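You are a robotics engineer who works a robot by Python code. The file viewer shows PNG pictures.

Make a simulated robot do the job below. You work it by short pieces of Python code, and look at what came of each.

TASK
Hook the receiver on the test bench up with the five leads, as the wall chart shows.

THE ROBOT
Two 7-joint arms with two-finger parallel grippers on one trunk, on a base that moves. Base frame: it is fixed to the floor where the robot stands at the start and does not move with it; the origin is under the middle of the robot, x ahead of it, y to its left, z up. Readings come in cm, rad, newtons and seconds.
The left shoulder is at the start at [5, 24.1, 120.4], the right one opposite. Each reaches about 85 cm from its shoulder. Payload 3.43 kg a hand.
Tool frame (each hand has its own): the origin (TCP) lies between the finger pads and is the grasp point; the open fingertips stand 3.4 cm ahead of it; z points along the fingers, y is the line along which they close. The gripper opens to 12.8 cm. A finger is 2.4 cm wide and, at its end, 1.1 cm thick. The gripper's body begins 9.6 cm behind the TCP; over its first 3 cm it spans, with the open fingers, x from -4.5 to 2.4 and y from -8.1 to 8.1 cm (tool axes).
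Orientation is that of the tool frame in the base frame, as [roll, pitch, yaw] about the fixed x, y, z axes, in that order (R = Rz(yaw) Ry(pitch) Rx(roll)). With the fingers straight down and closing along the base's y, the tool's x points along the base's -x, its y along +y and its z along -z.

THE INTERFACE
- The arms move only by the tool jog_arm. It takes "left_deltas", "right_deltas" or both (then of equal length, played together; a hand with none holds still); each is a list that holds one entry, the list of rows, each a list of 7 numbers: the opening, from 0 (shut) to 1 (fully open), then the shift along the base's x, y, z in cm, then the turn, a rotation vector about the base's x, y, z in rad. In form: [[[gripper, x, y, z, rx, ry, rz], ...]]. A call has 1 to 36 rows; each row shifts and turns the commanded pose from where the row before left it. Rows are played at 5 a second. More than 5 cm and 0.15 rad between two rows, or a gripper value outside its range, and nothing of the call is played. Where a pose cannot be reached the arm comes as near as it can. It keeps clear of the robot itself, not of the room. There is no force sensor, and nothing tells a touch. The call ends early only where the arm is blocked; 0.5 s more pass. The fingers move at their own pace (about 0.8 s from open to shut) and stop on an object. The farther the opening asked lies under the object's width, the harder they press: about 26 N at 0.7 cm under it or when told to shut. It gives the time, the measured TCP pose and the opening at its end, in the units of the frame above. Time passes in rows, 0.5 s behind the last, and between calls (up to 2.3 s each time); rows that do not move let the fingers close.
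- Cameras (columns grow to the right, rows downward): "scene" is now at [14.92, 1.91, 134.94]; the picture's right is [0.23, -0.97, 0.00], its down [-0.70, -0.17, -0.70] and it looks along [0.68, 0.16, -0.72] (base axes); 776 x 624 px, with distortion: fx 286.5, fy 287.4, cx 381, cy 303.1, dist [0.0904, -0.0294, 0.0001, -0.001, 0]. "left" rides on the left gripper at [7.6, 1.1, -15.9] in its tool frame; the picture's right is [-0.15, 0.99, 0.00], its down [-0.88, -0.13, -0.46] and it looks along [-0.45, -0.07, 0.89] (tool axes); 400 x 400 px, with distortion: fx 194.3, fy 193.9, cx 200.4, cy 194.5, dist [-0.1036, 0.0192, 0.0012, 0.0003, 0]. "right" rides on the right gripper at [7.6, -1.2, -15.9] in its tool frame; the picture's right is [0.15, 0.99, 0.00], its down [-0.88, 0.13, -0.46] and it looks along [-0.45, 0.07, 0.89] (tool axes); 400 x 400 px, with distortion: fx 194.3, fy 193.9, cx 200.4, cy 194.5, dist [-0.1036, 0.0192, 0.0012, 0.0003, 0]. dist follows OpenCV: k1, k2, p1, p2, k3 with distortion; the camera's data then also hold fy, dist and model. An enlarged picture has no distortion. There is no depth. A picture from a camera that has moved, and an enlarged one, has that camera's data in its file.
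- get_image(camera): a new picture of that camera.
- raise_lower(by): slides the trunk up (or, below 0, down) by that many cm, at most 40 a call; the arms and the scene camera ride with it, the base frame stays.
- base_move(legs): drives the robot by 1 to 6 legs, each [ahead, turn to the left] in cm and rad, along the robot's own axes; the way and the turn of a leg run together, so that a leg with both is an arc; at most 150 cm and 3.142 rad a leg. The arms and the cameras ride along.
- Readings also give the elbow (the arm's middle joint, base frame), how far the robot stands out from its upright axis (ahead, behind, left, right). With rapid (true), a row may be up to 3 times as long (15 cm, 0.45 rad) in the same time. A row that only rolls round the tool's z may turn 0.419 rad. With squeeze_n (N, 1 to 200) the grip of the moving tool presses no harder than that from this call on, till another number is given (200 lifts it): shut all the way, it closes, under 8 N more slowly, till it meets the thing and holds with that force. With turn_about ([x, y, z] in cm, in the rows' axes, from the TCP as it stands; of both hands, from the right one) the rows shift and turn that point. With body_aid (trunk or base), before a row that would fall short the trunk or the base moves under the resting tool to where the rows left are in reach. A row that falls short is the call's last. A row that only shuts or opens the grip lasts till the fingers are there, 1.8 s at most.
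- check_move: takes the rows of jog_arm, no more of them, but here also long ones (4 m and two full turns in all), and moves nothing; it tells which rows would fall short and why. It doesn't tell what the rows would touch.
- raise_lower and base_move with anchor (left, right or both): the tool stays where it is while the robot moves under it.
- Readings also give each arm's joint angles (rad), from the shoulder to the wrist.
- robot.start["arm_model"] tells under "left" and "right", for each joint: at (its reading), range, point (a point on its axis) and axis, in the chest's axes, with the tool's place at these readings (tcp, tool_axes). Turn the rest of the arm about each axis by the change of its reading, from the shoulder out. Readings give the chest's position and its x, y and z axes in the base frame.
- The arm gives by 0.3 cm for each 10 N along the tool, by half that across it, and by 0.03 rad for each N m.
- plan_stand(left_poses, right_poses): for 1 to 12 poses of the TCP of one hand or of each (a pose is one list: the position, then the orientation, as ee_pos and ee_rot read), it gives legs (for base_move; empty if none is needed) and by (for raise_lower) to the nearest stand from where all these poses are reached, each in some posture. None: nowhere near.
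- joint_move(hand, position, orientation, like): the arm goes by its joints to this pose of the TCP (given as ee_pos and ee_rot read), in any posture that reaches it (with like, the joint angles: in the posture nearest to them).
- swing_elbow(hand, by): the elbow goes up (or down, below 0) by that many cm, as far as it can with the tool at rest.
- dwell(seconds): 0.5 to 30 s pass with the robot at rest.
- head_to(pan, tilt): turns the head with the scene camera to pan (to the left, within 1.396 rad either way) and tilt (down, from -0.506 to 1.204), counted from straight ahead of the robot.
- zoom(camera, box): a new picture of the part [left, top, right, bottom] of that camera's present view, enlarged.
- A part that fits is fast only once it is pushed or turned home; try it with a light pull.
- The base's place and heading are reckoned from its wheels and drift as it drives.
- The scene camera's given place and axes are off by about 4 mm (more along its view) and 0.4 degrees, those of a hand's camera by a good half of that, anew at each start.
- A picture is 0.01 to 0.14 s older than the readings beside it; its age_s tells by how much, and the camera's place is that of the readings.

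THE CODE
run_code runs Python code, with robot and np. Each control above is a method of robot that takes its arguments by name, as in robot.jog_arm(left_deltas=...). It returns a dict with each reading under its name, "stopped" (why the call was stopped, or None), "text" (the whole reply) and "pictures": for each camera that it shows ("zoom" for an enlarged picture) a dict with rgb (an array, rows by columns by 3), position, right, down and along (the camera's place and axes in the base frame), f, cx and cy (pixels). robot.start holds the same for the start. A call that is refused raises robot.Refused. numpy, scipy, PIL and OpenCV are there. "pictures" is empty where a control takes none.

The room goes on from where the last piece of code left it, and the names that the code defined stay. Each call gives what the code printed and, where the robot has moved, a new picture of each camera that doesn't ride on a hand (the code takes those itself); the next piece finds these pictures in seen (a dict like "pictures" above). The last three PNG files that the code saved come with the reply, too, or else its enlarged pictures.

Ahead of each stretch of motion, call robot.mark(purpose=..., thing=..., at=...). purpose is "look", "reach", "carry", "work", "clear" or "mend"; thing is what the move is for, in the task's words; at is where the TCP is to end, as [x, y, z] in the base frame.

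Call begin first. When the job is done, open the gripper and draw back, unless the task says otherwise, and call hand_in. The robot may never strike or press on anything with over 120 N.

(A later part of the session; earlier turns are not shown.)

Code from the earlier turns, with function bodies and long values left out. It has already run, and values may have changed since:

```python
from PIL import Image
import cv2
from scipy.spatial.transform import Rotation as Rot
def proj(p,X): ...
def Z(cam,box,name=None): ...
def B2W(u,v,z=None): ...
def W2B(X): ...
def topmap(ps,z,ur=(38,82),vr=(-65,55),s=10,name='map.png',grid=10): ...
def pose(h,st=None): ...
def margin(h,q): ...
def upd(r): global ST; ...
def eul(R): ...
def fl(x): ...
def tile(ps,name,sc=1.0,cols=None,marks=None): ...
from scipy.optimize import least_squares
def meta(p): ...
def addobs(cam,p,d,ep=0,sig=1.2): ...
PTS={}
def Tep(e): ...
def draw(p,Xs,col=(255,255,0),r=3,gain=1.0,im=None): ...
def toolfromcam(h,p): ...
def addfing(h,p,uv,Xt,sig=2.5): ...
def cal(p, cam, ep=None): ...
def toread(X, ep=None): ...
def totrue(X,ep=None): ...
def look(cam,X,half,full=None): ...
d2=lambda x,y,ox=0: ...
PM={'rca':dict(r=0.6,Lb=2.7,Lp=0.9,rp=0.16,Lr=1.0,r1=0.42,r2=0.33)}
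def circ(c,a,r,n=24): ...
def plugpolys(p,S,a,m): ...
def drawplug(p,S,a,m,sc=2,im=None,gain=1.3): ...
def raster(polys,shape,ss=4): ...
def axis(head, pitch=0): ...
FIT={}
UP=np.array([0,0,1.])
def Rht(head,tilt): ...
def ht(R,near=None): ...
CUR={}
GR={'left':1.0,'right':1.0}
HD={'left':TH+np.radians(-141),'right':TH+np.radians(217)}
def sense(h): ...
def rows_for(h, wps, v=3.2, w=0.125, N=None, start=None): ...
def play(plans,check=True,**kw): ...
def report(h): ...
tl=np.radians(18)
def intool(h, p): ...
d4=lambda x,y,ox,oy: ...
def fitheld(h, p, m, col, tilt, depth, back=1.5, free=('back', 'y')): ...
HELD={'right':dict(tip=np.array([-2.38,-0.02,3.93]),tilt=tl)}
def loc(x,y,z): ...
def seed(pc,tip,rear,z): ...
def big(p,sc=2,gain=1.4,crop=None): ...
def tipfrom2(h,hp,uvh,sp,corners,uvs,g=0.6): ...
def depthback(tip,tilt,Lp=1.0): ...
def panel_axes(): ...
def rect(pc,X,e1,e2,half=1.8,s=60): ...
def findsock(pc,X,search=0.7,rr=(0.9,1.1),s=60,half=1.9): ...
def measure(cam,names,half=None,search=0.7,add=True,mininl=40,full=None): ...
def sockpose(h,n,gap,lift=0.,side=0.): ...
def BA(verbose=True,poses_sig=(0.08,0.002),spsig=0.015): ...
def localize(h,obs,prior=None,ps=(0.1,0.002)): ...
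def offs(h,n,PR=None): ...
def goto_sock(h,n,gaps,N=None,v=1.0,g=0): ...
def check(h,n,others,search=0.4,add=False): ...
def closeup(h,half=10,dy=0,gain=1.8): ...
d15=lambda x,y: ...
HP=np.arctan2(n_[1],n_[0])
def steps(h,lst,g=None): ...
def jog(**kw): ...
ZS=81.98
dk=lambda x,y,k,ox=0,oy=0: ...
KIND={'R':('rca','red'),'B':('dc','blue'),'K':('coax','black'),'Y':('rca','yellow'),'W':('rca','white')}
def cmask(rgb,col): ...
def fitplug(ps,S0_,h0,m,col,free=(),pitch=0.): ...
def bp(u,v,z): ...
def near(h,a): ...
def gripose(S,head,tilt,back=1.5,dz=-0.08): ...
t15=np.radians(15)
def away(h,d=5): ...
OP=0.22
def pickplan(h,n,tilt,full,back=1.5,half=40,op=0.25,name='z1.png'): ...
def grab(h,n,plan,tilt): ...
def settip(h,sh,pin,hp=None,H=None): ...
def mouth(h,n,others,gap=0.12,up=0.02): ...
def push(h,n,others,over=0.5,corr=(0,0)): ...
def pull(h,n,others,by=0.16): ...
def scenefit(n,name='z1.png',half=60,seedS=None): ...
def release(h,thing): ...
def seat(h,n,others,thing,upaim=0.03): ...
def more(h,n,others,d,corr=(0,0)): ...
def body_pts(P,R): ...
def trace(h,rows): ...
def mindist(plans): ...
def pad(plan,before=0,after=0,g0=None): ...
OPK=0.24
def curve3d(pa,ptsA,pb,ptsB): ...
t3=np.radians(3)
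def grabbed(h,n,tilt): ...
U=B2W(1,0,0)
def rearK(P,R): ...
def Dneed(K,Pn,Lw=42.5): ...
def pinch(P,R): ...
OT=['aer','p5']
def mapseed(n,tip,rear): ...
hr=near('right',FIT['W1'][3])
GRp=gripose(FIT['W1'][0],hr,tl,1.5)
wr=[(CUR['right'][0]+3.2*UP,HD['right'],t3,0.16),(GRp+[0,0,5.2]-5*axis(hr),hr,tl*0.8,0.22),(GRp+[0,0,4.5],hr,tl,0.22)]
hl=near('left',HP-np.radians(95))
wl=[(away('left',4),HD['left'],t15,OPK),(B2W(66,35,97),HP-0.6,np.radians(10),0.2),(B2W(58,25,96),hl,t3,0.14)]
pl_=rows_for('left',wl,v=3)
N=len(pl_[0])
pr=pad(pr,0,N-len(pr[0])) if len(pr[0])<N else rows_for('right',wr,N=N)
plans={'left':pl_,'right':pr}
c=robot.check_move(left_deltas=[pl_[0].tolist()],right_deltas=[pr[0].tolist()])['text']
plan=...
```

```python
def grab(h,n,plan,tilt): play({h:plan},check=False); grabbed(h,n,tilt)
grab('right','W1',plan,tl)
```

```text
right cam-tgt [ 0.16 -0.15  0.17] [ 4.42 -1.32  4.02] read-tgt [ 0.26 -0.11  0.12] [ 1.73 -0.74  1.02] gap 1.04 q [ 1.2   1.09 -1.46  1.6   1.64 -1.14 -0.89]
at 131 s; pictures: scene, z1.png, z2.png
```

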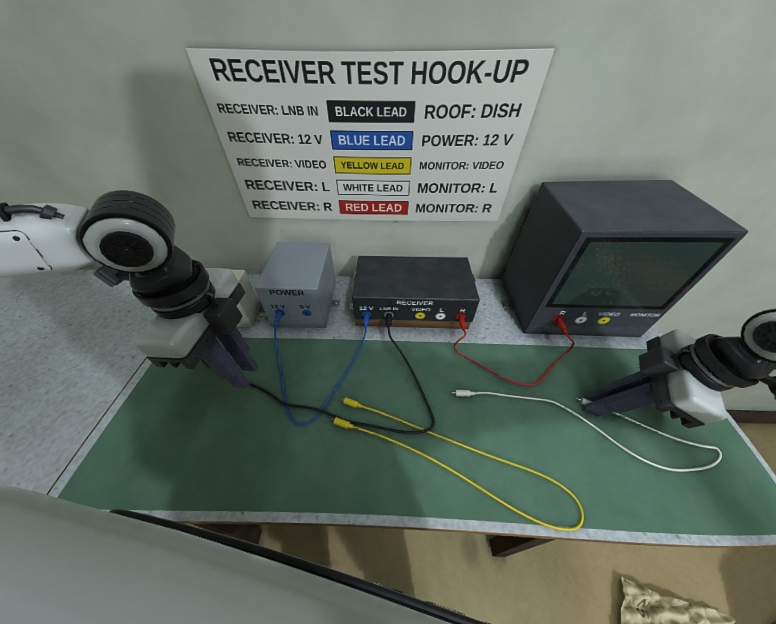

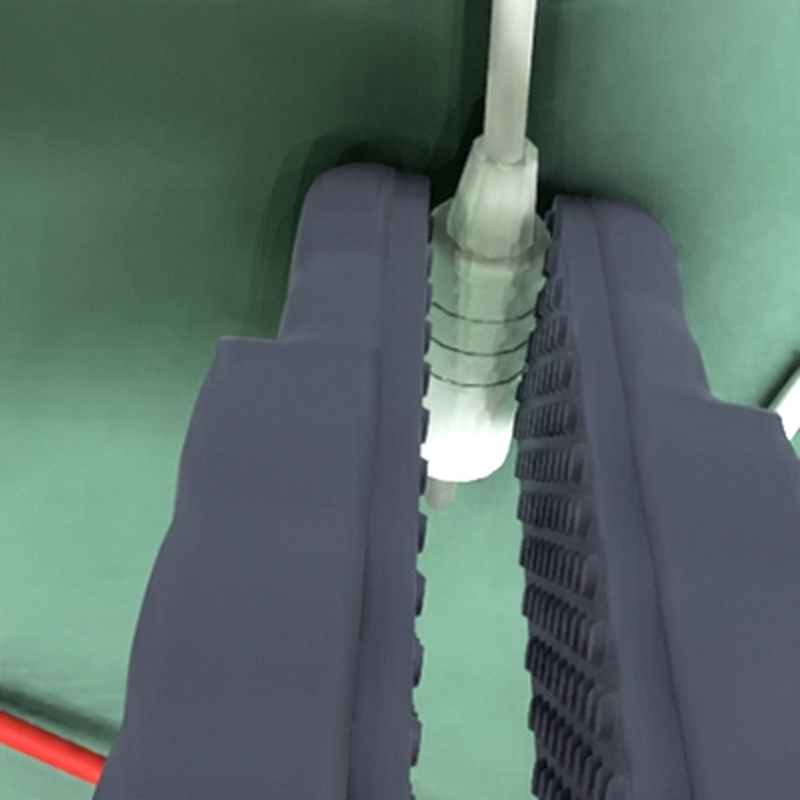

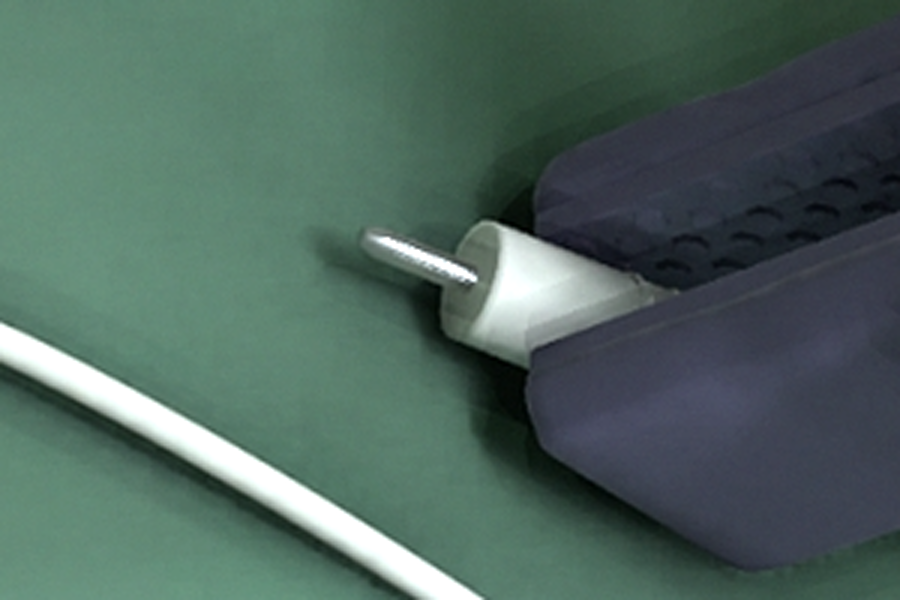

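```python
HELD['right']['dep']=0.245
settip('right',(460,482),(437,511))
def carry(h,n,mids,others,thing,v=2.2,search=0.5):
    hp_=near(h,HP); t=HELD[h]['tilt']
    w=[(p,hh,t,0) for p,hh in mids]+[(sockpose(h,n,2.5,0.25,0),hp_,t,0),(sockpose(h,n,1.2),hp_,t,0)]
    plan=rows_for(h,w,v=v); print(W2B(CUR[h][0]+np.cumsum(plan[0][:,1:4],0)).T,'clear',mindist({h:plan}).min())
    c=robot.check_move(**{h+'_deltas':[plan[0].tolist()]})['text']; print(c)
    if 'every row' not in c or mindist({h:plan}).min()<6: return
    robot.mark(purpose='carry',thing=thing,at=fl(sockpose(h,n,-0.95)))
    play({h:plan},check=False); i1,M,T=check(h,n,others,search=search); tile([i1],'z1.png'); tile(M[0],'z2.png')
P=CUR['right'][0]; h0=HD['right']; hp_=near('right',HP)
carry('right','mL',[(P+3*UP+0.3*U,h0-0.06),(sockpose('right','mL',6.5,1.0,-0.4),hp_+0.35)],['mL','mV','L'],'white lead to MONITOR L')
```

```text
back 1.65 tip [-2.55  0.    3.97] pin end seen at 1.05
[[ 59.19  59.29  59.57  60.16  61.09  62.24  63.53  64.83  66.05  67.19  68.39  69.81  70.92  71.35]
 [-37.16 -37.14 -37.19 -37.37 -37.64 -37.99 -38.36 -38.73 -39.06 -39.28 -39.4  -39.49 -39.52 -39.52]
 [ 86.1   87.48  88.85  89.6   90.23  90.73  91.1   91.33  91.41  91.3   91.03  90.71  90.49  90.41]] clear 53.54774440757231
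every row is in reach
right cam-tgt [-0.14  0.08 -0.23] [-4.23  1.75 -1.77] read-tgt [ 0.07  0.14 -0.24] [-4.08  2.25 -4.74] gap 1.04 q [ 1.34  0.83 -1.46  1.38  1.31 -1.19  0.38]
right mL off right,up [-0.06 -0.04] r 1.067 35
right mV off right,up [-0.05 -0.04] r 1.066 72
right L off right,up [-0.43 -0.01] r 1.095 30
  localize right [ 0.06 -0.01 -0.19] [-2.53 -0.35 -0.66] px [ 0.86  0.12 -0.47  0.02 -0.61 -0.6 ]
>> right gap,right,up [ 1.16 -0.03 -0.36]  aimed [1.2 0.  0. ]
at 134 s; pictures: scene, z1.png, z2.png
```

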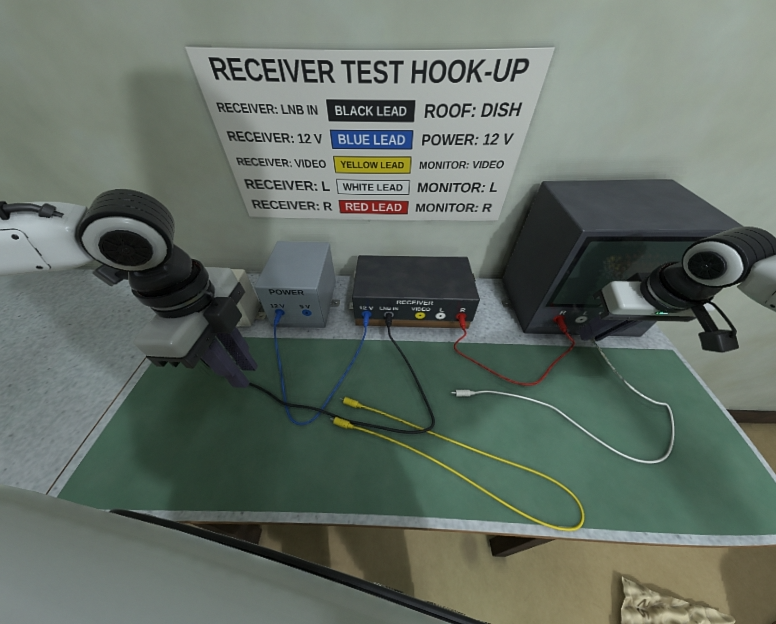

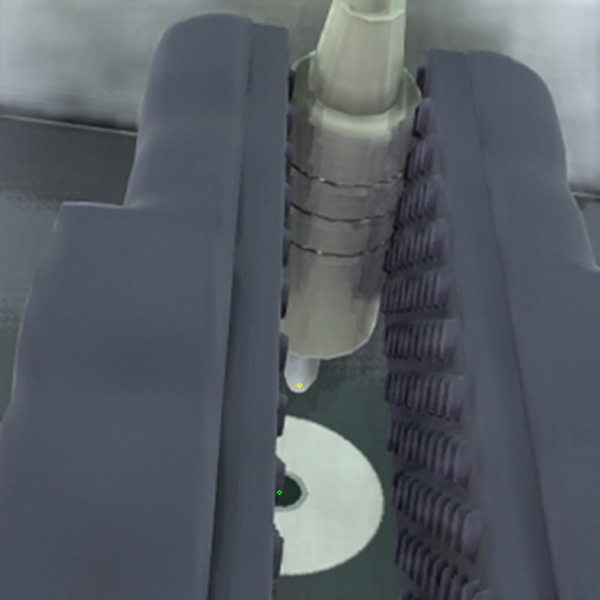

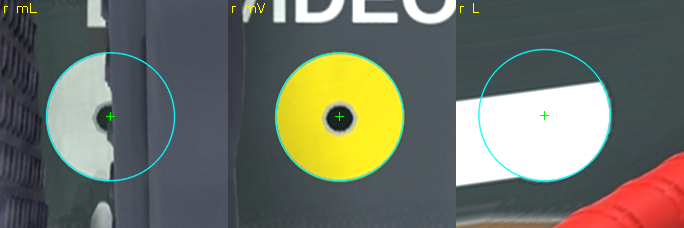

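```python
R0={('right','mV'):1.060,('right','mL'):1.060,('right','vid'):1.068,('right','L'):1.064,('left','vid'):1.068,('left','L'):1.062,('left','lnb'):1.060,('left','p5'):1.056}
def measure(cam,names,half=None,search=0.7,add=True,mininl=40,full=None):
    full=full or robot.get_image(camera=cam)['pictures'][cam]; vs=[];out={}
    for n in names:
        X=toread(PTS[n]); p=look(cam,X,half or (64 if cam=='scene' else 33),full); pc=cal(p,cam)
        uv,Q,r,inl,vis=findsock(pc,X,search,rr=(1.0,1.1)); cv2.putText(vis,cam[0]+' '+n,(2,12),0,0.45,(255,255,0),1); vs.append(vis)
        n_,e1=panel_axes(); print(cam,n,'off right,up',np.array([(Q-X)@e1,(Q-X)[2]]),'r %.3f'%r,inl)
        if inl>=mininl and abs(r-1.06)<0.025:
            p=dict(p); p['inl']=inl
            if inl>=68 and (cam,n) in R0: p['dist_true']=np.linalg.norm(Q-pc['position'])*R0[(cam,n)]/r
            out[n]=(p,uv)
    return vs,out
def localize(h,obs,prior=None,ps=(0.1,0.002)):
    P0,R0_=prior or CUR[h]
    def res(x):
        R=Rot.from_rotvec(x[3:]).as_matrix()@R0_; P=P0+x[:3]; r=[x[:3]/ps[0],x[3:]/ps[1]]
        for n,(p,uv) in obs.items():
            t=intool(h,p); X=(toread(PTS[n])-P)@R; r.append((proj(t,X)[0]-uv)/(0.7 if p.get('inl',72)>60 else 1.2))
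            if 'dist_true' in p: r.append([(np.linalg.norm(X-t['position'])-p['dist_true'])/0.06])
        return np.concatenate(r)
    s=least_squares(res,np.zeros(6),x_scale=[.1]*3+[.002]*3); print('  localize',h,s.x[:3],s.x[3:]*1000,'res',s.fun[6:])
    return P0+s.x[:3],Rot.from_rotvec(s.x[3:]).as_matrix()@R0_
fr=sense('right'); M=measure('right',['mL','mV','mR'],search=0.4,mininl=28,full=fr); tile(M[0],'z2.png')
CUR['right']=localize('right',M[1],prior=((CUR['right'][0]+pose('right')[0])/2,CUR['right'][1]),ps=(0.08,0.0015)); print(offs('right','mL'))
robot.mark(purpose='work',thing='white lead into MONITOR L',at=fl(sockpose('right','mL',-0.95)))
OT=['mV','mR']
T1=mouth('right','mL',OT,gap=0.18,up=0.0)
```

```text
right mL off right,up [-0.06 -0.04] r 1.067 35
right mV off right,up [-0.05 -0.04] r 1.066 72
right mR off right,up [-0.08 -0.05] r 1.066 18
  localize right [-0.01 -0.06 -0.03] [-0.06  0.06 -0.1 ] res [ 0.13 -0.11 -0.19 -0.04  0.18]
[ 1.24 -0.04 -0.28]
right cam-tgt [-0.07 -0.05  0.08] [ 7.34 -5.41 -3.24] read-tgt [-0.1  -0.05  0.03] [ 7.24 -3.2  -1.58] gap 1.04 q [ 1.34  0.81 -1.45  1.34  1.32 -1.19  0.35]
right mV off right,up [-0.02  0.11] r 1.057 72
right mR off right,up [0.02 0.12] r 1.054 25
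  localize right [-0.04 -0.04 -0.03] [-0.01  0.1  -0.12] res [-0.05 -0.13 -0.11]
>> right gap,right,up [0.28 0.04 0.02]  aimed [ 0.18 -0.    0.  ]
at 135 s; pictures: scene, z2.png, z1.png
```

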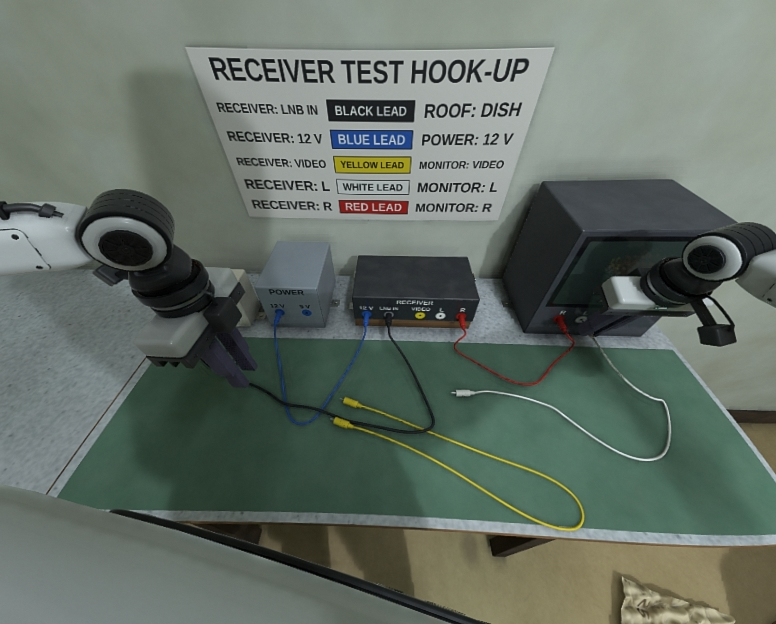

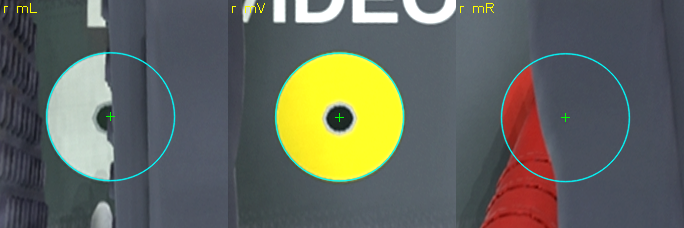

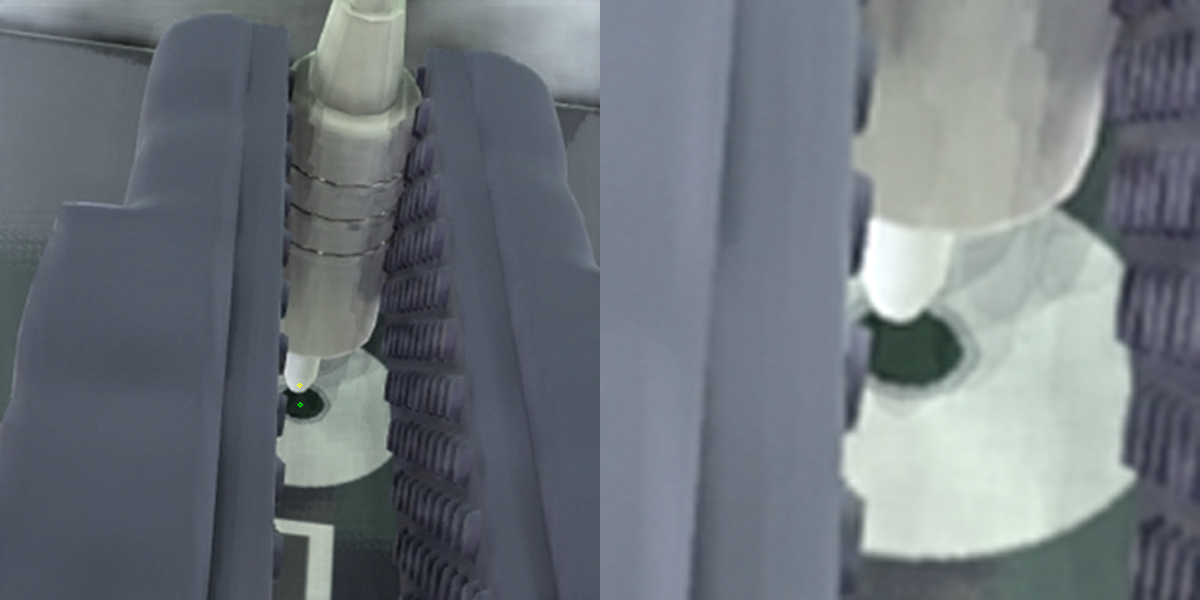

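```python
seat('right','mL',OT,'white plug',upaim=0.0)
```

```text
right cam-tgt [-0.29 -0.05  0.03] [ 0.4   5.88 -0.15] read-tgt [-0.05  0.01 -0.07] [ 1.65  6.59 -2.55] gap 1.04 q [ 1.34  0.79 -1.45  1.3   1.33 -1.19  0.34]
right mV off right,up [ 0.02 -0.11] r 1.069 72
right mR off right,up [-0.05 -0.12] r 1.067 31
  localize right [-0.05 -0.01  0.02] [-0.    0.03  0.03] res [-0.2  -0.04 -0.05  0.4  -0.01]
>> right gap,right,up [-0.27 -0.02 -0.01]  aimed [-0.45  0.    0.  ]
right cam-tgt [-0.4  -0.07  0.03] [-3.8  12.96 -3.6 ] read-tgt [-0.43 -0.15  0.  ] [-3.01 13.69 -3.48] gap 1.04 q [ 1.39  0.76 -1.5   1.25  1.37 -1.19  0.32]
right mV off right,up [-0.    0.07] r 1.059 72
right mR off right,up [0.03 0.07] r 1.055 40
  localize right [-0.15 -0.01 -0.04] [ 0.14  0.23 -0.07] res [-0.3  -0.29  0.09  0.71  0.05]
>> right gap,right,up [-0.99 -0.01 -0.07]  aimed [-1.45 -0.    0.  ]
right cam-tgt [-0.01  0.01 -0.07] [-0.92 -1.72  0.18] read-tgt [ 0.13 -0.03 -0.04] [ 1.23  0.31 -2.16] gap 1.04 q [ 1.38  0.78 -1.5   1.28  1.36 -1.17  0.33]
right mV off right,up [ 0.04 -0.17] r 1.073 72
right mR off right,up [-0.03 -0.2 ] r 1.068 40
  localize right [0.08 0.06 0.01] [ 0.26 -0.04  0.12] res [-0.16 -0.    1.02  0.43  0.28]
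>> right gap,right,up [-0.96 -0.02 -0.03]  aimed [-0.83 -0.    0.  ]
PULL moved 0.02718426642744398
at 138 s; pictures: scene, z1.png, z2.png
```

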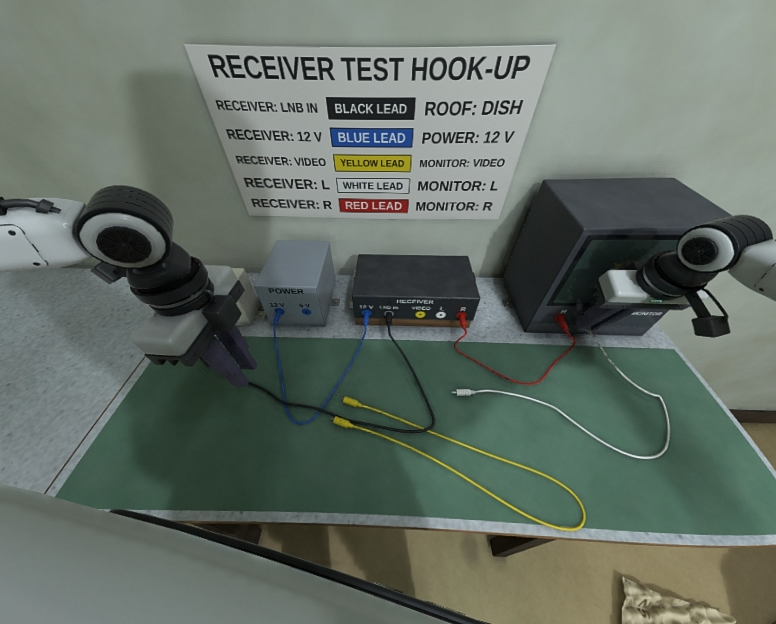

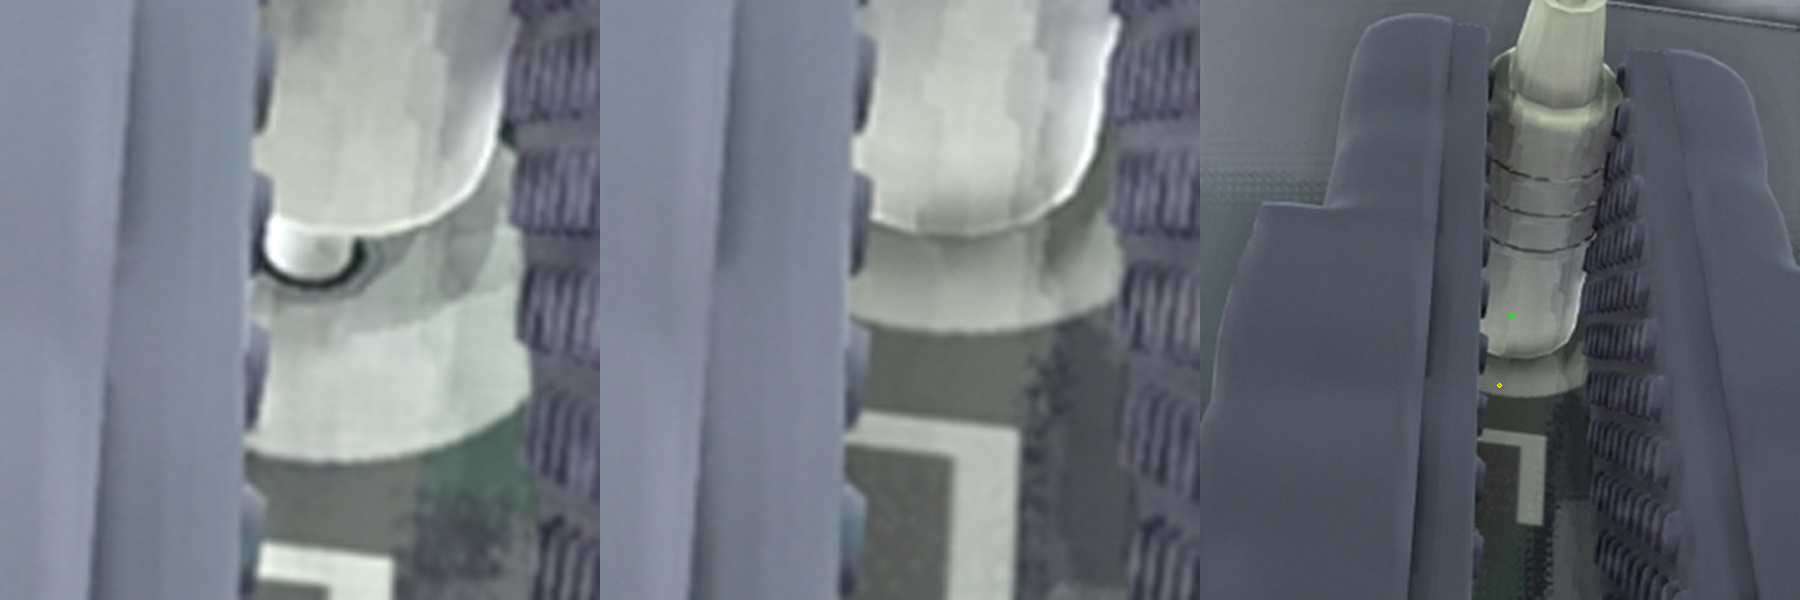

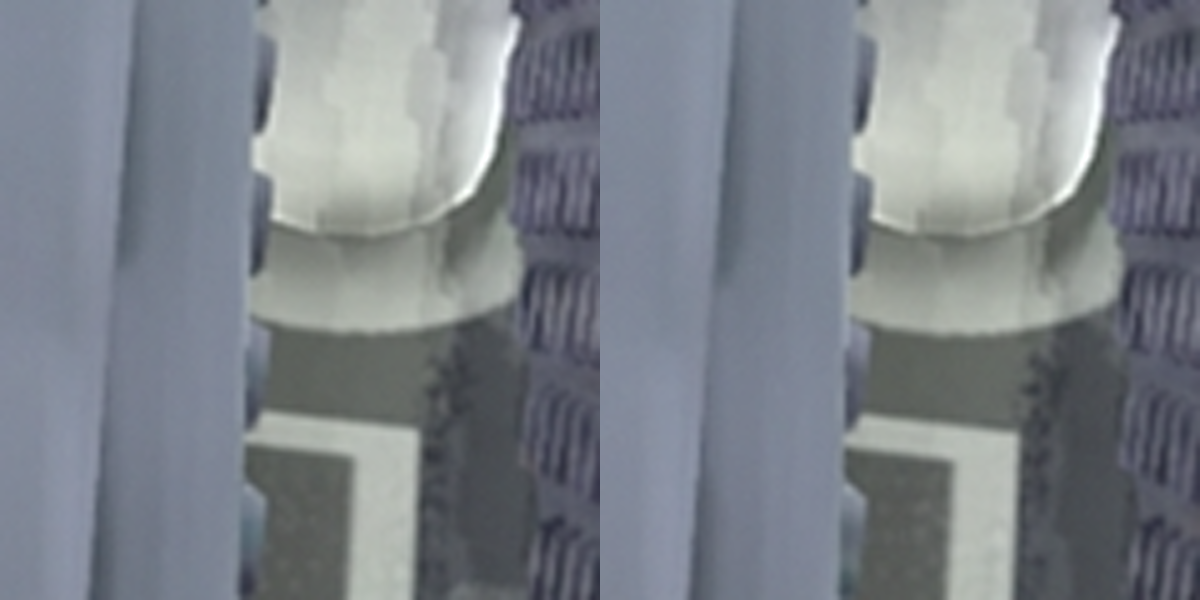

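```python
pc=scenefit('W2',name='z1.png')
topmap([cal(Z('scene',[300,330,700,560]),'scene')],ZS+0.3,(38,72),(-55,25),14,'z2.png',True)
print(HD, GR, W2B(CUR['right'][0]), W2B(CUR['left'][0]))
```

```text
W2 scene [ 60.82 -11.95  82.57] moved [-0.08 -0.03  0.  ] head 93.56513059955165 2.8726516293627773
{'left': np.float64(-1.4141668492417787), 'right': np.float64(0.2426928427331858)} {'left': 0.14, 'right': 0.0} [ 73.37 -39.55  90.4 ] [57.85 25.   95.91]
at 138 s; pictures: z1.png, z2.png
```

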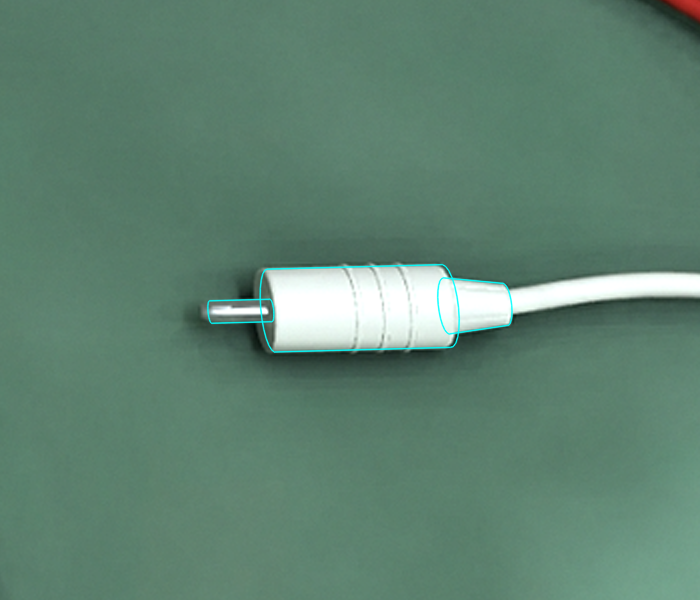

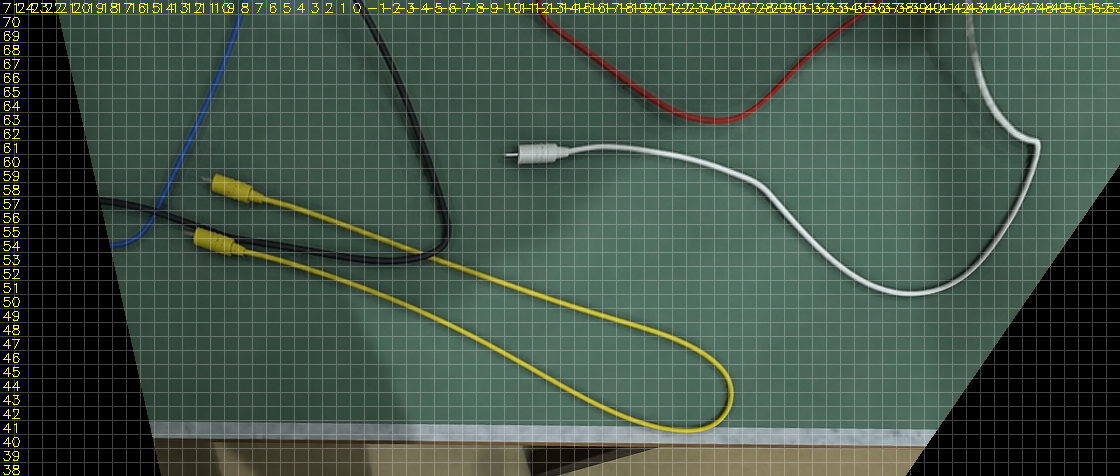

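```python
h='right'
S,a_,m_,h_=FIT['W2']; hh=near(h,h_); hp_=near(h,HP); G=gripose(S,hh,tl,1.45)
g0=GR[h]; GR[h]=OP
plan=rows_for(h,[(away(h,4),hp_,tl,OP),(B2W(66.5,-34,96.5),hp_+0.25,tl,OP),(B2W(61.8,-21,94),hh-0.35,tl,OP),(G+[0,0,4.5],hh,tl,OP)])
GR[h]=g0
print(len(plan[0]),mindist({h:plan}).min()); c=robot.check_move(right_deltas=[plan[0].tolist()])['text']; print(c)
if 'every row' in c:
    release(h,'white plug')
    robot.mark(purpose='reach',thing='other plug of the white lead',at=fl(G))
    play({h:plan},check=False); full=report(h)
    plan,G=pickplan(h,'W2',tl,full,back=1.45,half=45,op=0.22)
    z=look('scene',PTS['mL'],25); Image.fromarray(big(z,1,1.6)).save('z2.png')
```

```text
18 35.298659793634755
every row is in reach
right cam-tgt [-0.11 -0.03 -0.09] [-8.78  2.63  1.7 ] read-tgt [0.02 0.08 0.04] [-9.67  3.53  0.36] gap 2.86 q [ 1.32  0.61 -1.49  1.68  1.58 -1.31 -0.8 ]
W2 hand cam [ 60.69 -12.05  82.57] moved [-0.1  -0.13  0.  ] head 93.49958975071489 -0.06554084883677033
at 143 s; pictures: scene, z1.png, z2.png
```

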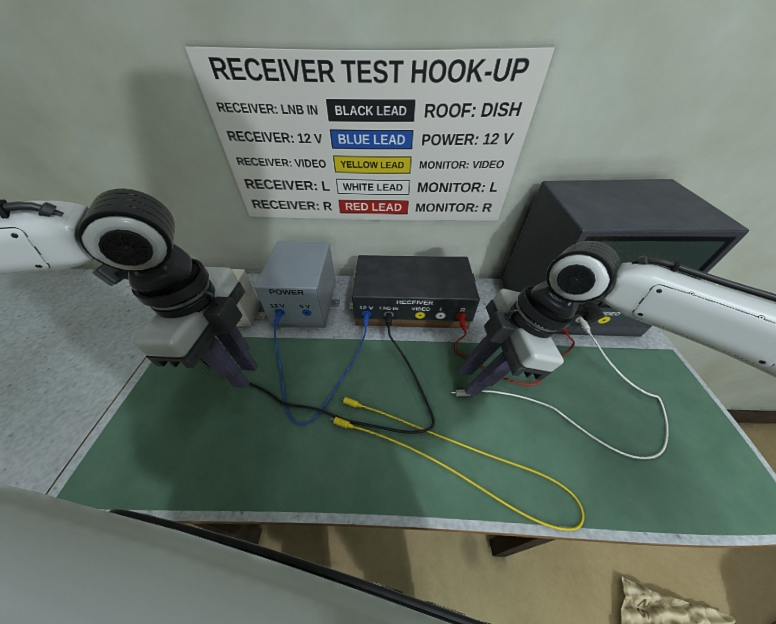

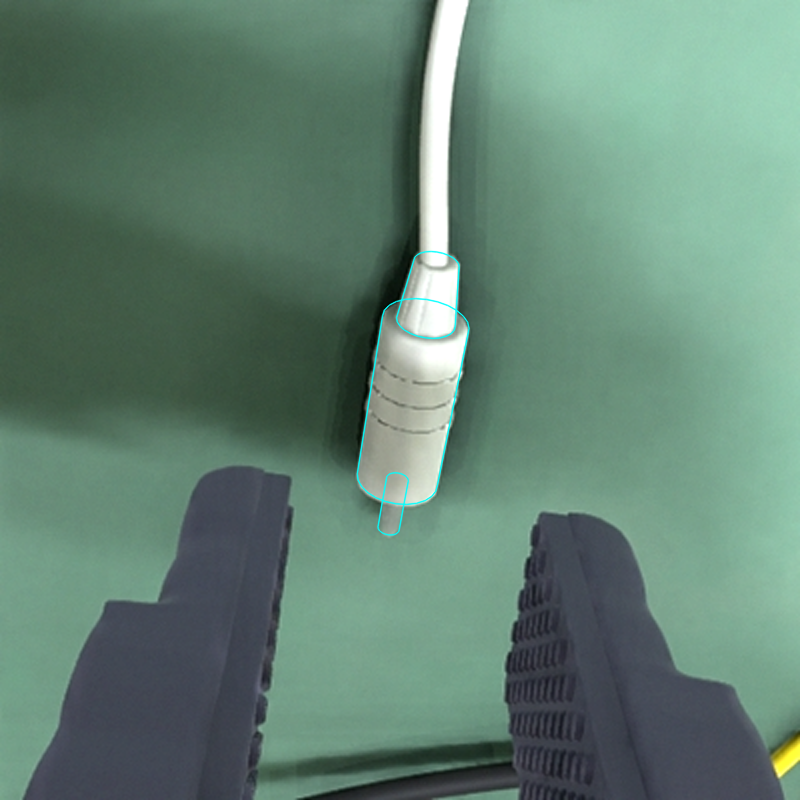

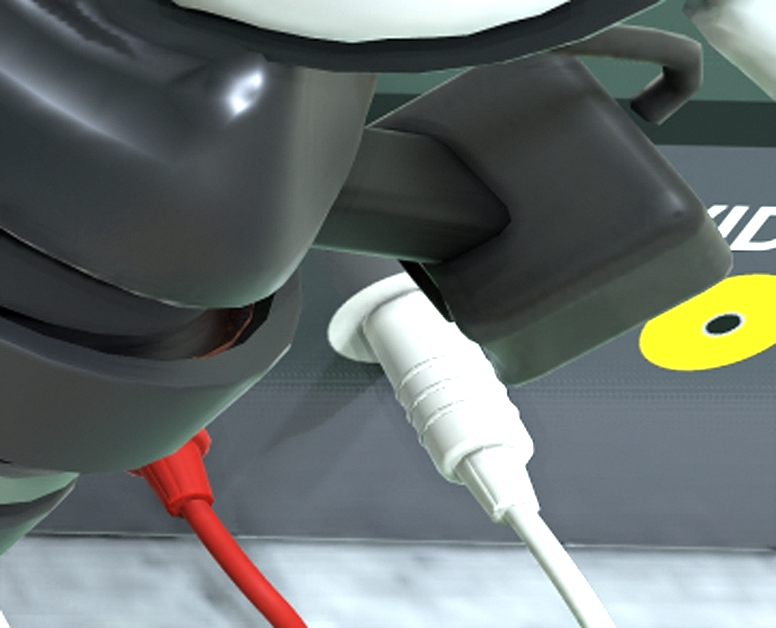

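```python
grab('right','W2',plan,tl); HELD['right']['dep']=0.245
```

```text
right cam-tgt [0.09 0.09 0.14] [ 3.98 -5.27  4.34] read-tgt [0.12 0.06 0.21] [ 3.74 -2.4  -0.63] gap 1.1 q [ 1.27  0.61 -1.54  1.64  1.54 -1.22 -0.84]
at 145 s; pictures: scene, z1.png, z2.png
```

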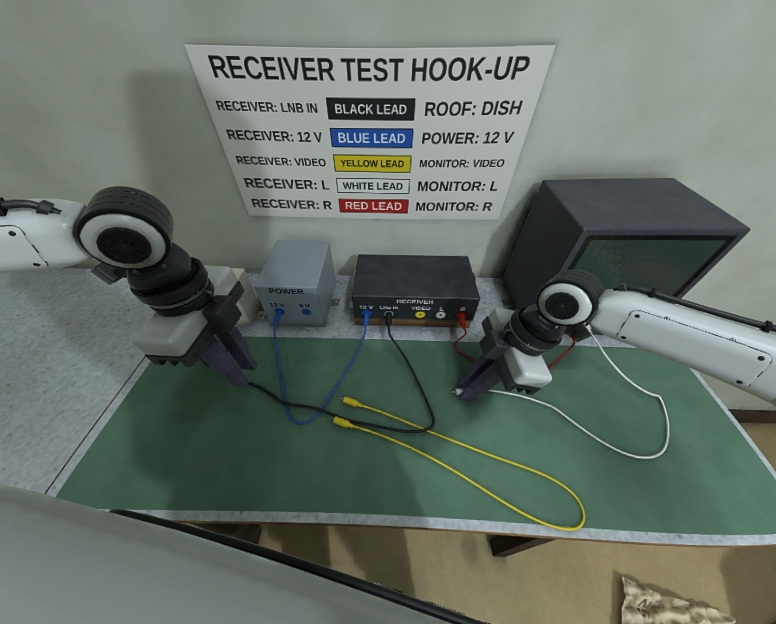

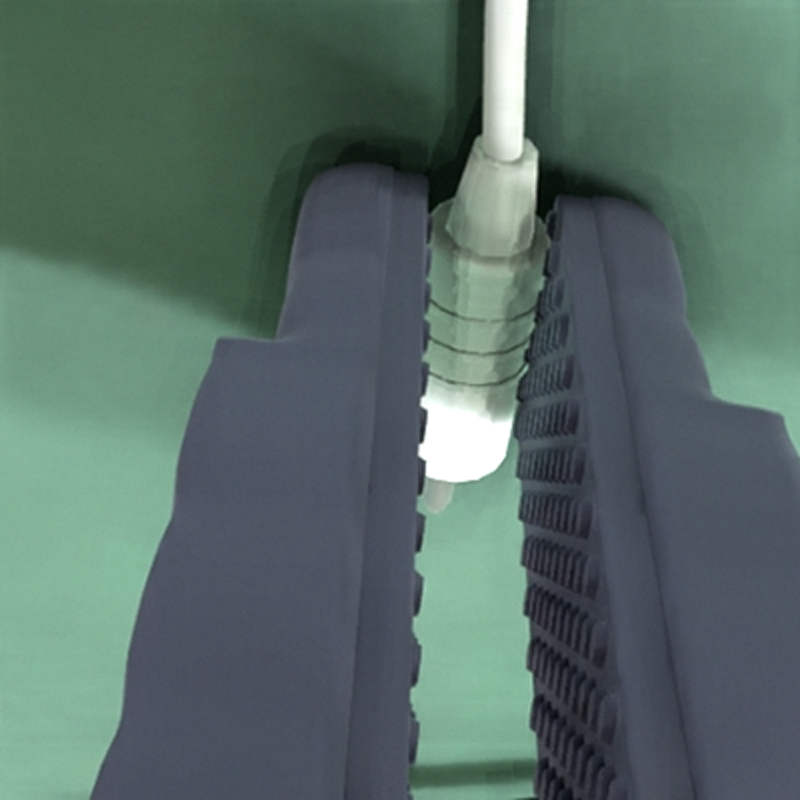

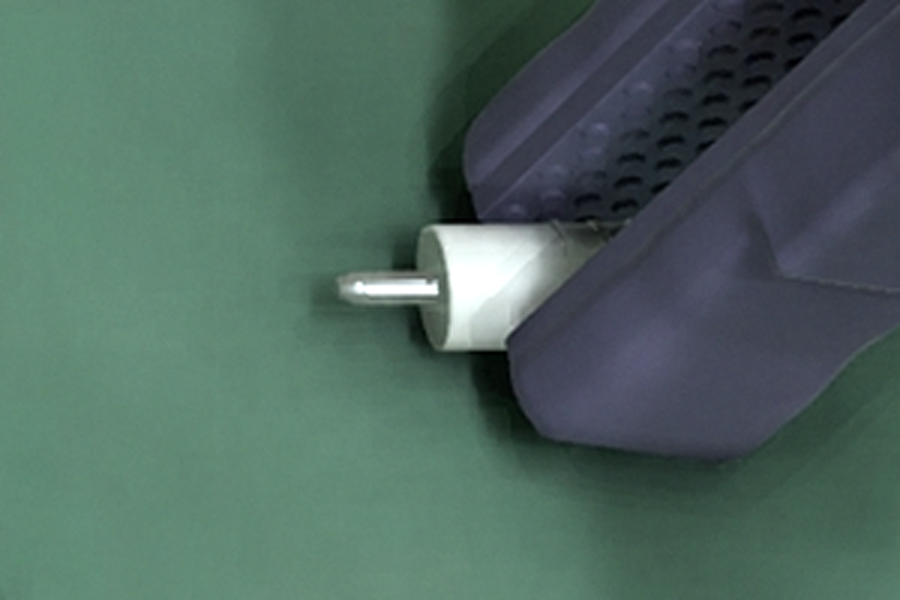

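```python
h='right'; settip(h,(460,483),(437,512))
P,R=CUR[h]; h0=HD[h]; hp_=near(h,HP)
print(PTS.keys())
OT=['vid']
carry(h,'L',[(P+3*UP,h0-0.06),(sockpose(h,'L',6.5,1.0,2.0),hp_+0.35)],['vid'],'white plug')
```

```text
back 1.66 tip [-2.56  0.    3.97] pin end seen at 1.05
dict_keys(['BA', 'BB', 'L', 'R', 'RA', 'RB', 'W1', 'W2', 'YA', 'YB', 'aer', 'dish', 'lnb', 'mL', 'mR', 'mV', 'matFL', 'p12', 'p5', 'r12', 'vid'])
[[ 60.93  60.93  60.94  61.06  61.31  61.67  62.15  62.71  63.34  64.04  64.78  65.56  66.35  67.33  68.6   70.09  71.21  71.65]
 [-14.48 -14.48 -14.47 -14.42 -14.31 -14.15 -13.94 -13.68 -13.4  -13.08 -12.74 -12.39 -12.02 -11.42 -10.66 -10.11 -10.06 -10.08]
 [ 86.09  87.55  88.8   89.33  89.8   90.2   90.53  90.81  91.03  91.2   91.32  91.38  91.41  91.29  91.03  90.71  90.49  90.41]] clear 24.795626174933776
every row is in reach
right cam-tgt [ 0.07 -0.01  0.04] [-0.78 -3.48 -6.97] read-tgt [0.17 0.09 0.03] [ 0.37 -3.86 -7.82] gap 1.1 q [ 1.34  0.27 -1.5   1.47  1.07 -1.39  1.03]
right vid off right,up [-0.03 -0.02] r 1.062 32
  localize right [ 0.04 -0.05  0.  ] [-0.05 -0.04 -0.13] res [-0.23  0.04]
>> right gap,right,up [1.09 0.07 0.04]  aimed [1.2 0.  0. ]
at 149 s; pictures: scene, z1.png, z2.png
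```

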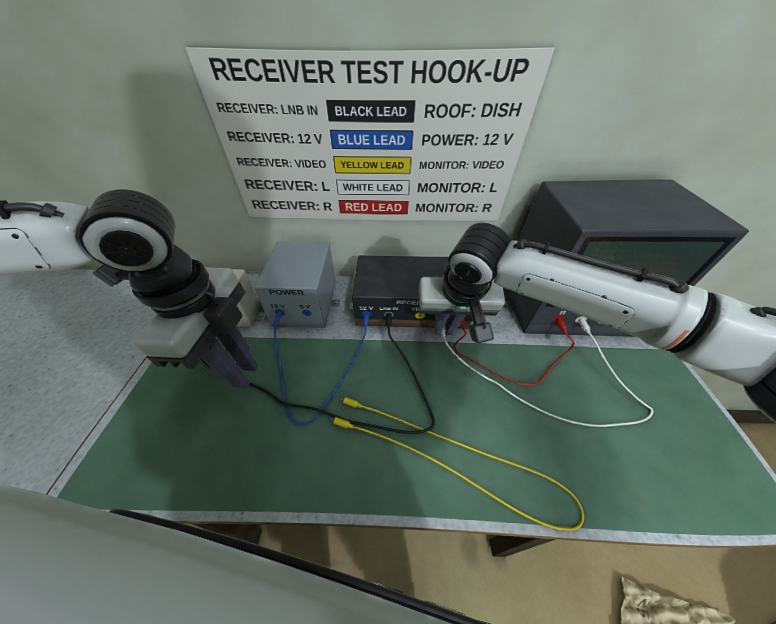

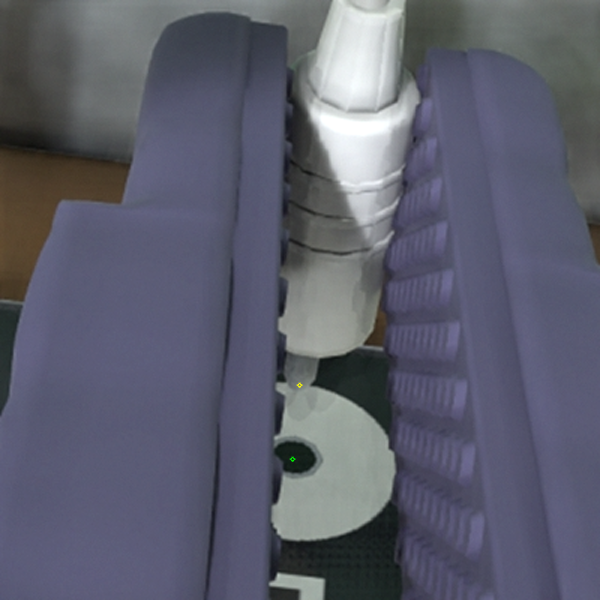

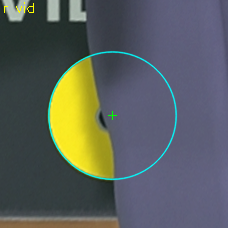

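```python
h='right'
vs,out=measure(h,['vid','L','p5'],add=False,mininl=30); tile(vs,'z2.png')
robot.mark(purpose='work',thing='push the white plug into receiver L',at=fl(sockpose(h,'L',-0.95)))
OT=['vid','p5'] if 'p5' in out else ['vid']
T=mouth(h,'L',OT,gap=0.2,up=0.0)
```

```text
right vid off right,up [-0.03 -0.02] r 1.063 32
right L off right,up [ 0.   -0.02] r 1.072 34
right p5 off right,up [-0.12  0.02] r 1.089 21
right cam-tgt [-0.15  0.04  0.01] [-1.56 -1.51  0.48] read-tgt [0.06 0.   0.1 ] [-1.51 -0.21 -2.13] gap 1.1 q [ 1.34  0.25 -1.49  1.42  1.08 -1.38  0.99]
right vid off right,up [-0.09 -0.1 ] r 1.069 39
  localize right [-0.01 -0.01 -0.02] [-0.04  0.03  0.02] res [ 0.   -0.08]
>> right gap,right,up [ 0.24 -0.01  0.02]  aimed [ 0.2 -0.   0. ]
at 150 s; pictures: scene, z2.png, z1.png
```

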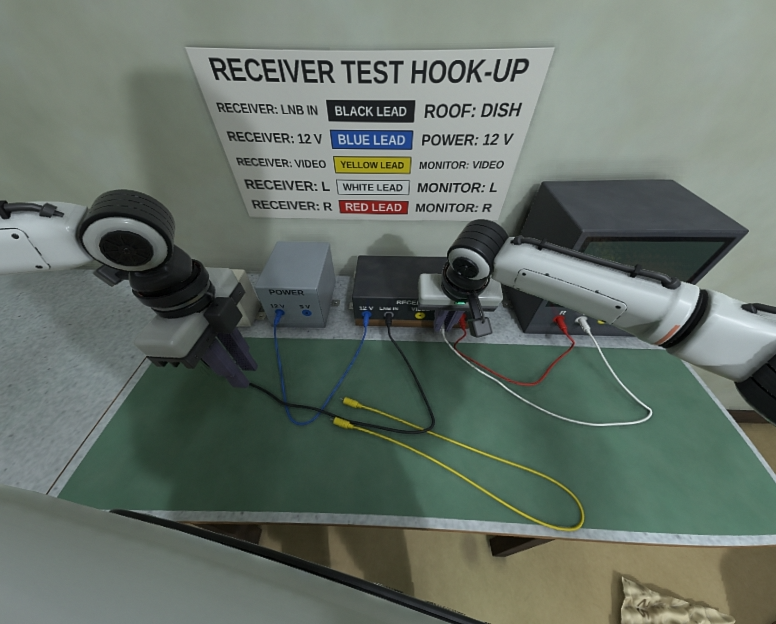

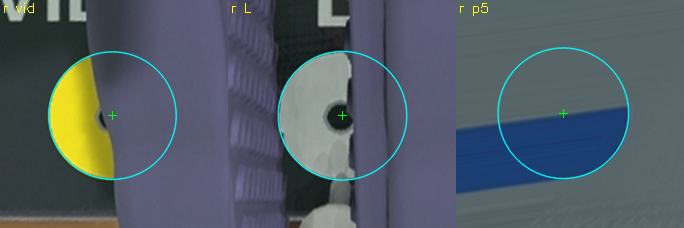

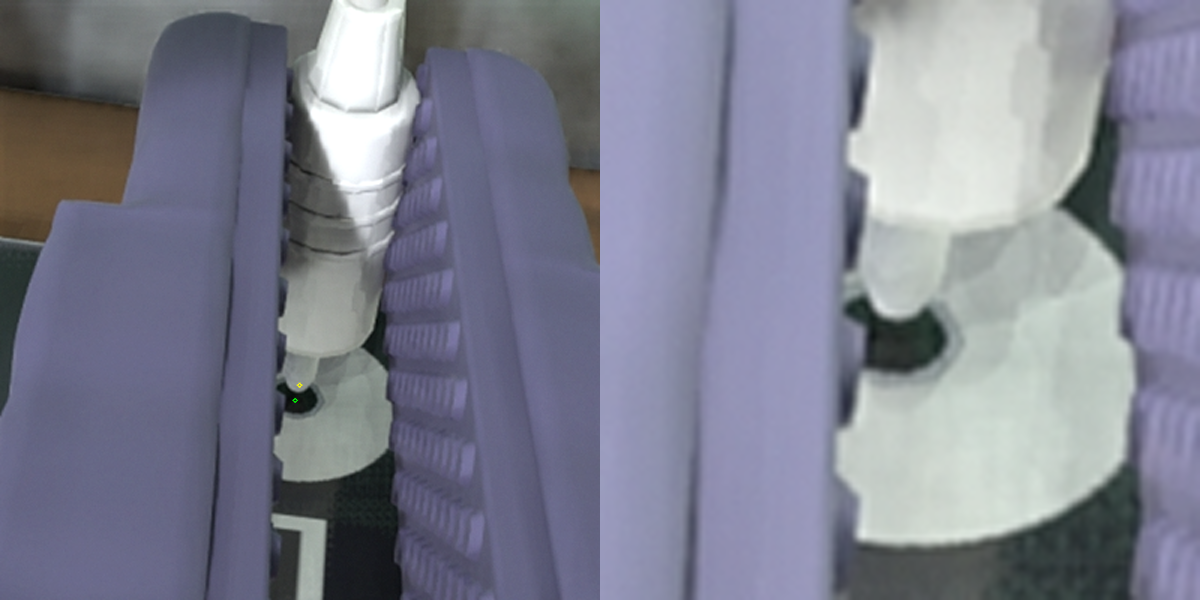

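```python
seat('right','L',OT,'white plug',upaim=0.0)
```

```text
right cam-tgt [-0.3  -0.06  0.1 ] [-2.15  2.52  0.36] read-tgt [-0.26  0.11  0.08] [-0.25  3.47 -0.29] gap 1.1 q [ 1.34  0.23 -1.49  1.39  1.09 -1.38  0.98]
right vid off right,up [-0.02 -0.04] r 1.074 45
  localize right [-0.02 -0.03 -0.03] [-0.09  0.04  0.  ] res [-0.08 -0.15]
>> right gap,right,up [-0.24 -0.03  0.02]  aimed [-0.45 -0.    0.  ]
right cam-tgt [-0.5   0.01  0.07] [-4.11 11.42  1.79] read-tgt [-0.61 -0.06 -0.  ] [-6.13 11.28 -0.5 ] gap 1.1 q [ 1.34  0.21 -1.49  1.33  1.1  -1.38  0.94]
right vid off right,up [-0.11  0.  ] r 1.068 55
  localize right [-0.04 -0.03 -0.05] [-0.11  0.07  0.06] res [-0.02 -0.26]
>> right gap,right,up [-1.01 -0.06 -0.06]  aimed [-1.45 -0.    0.  ]
right cam-tgt [-0.08  0.13  0.22] [-2.97  1.34  2.16] read-tgt [-0.07  0.06 -0.04] [-1.37  0.1  -0.91] gap 1.1 q [ 1.37  0.22 -1.51  1.36  1.11 -1.36  0.97]
right vid off right,up [-0.17  0.03] r 1.075 55
  localize right [ 0.07 -0.05  0.03] [ 0.   -0.09 -0.15] res [-0.24  0.18]
>> right gap,right,up [-0.87 -0.01  0.08]  aimed [-0.85 -0.    0.  ]
PULL moved 0.14078564558346784
at 153 s; pictures: scene, z1.png, z2.png
```

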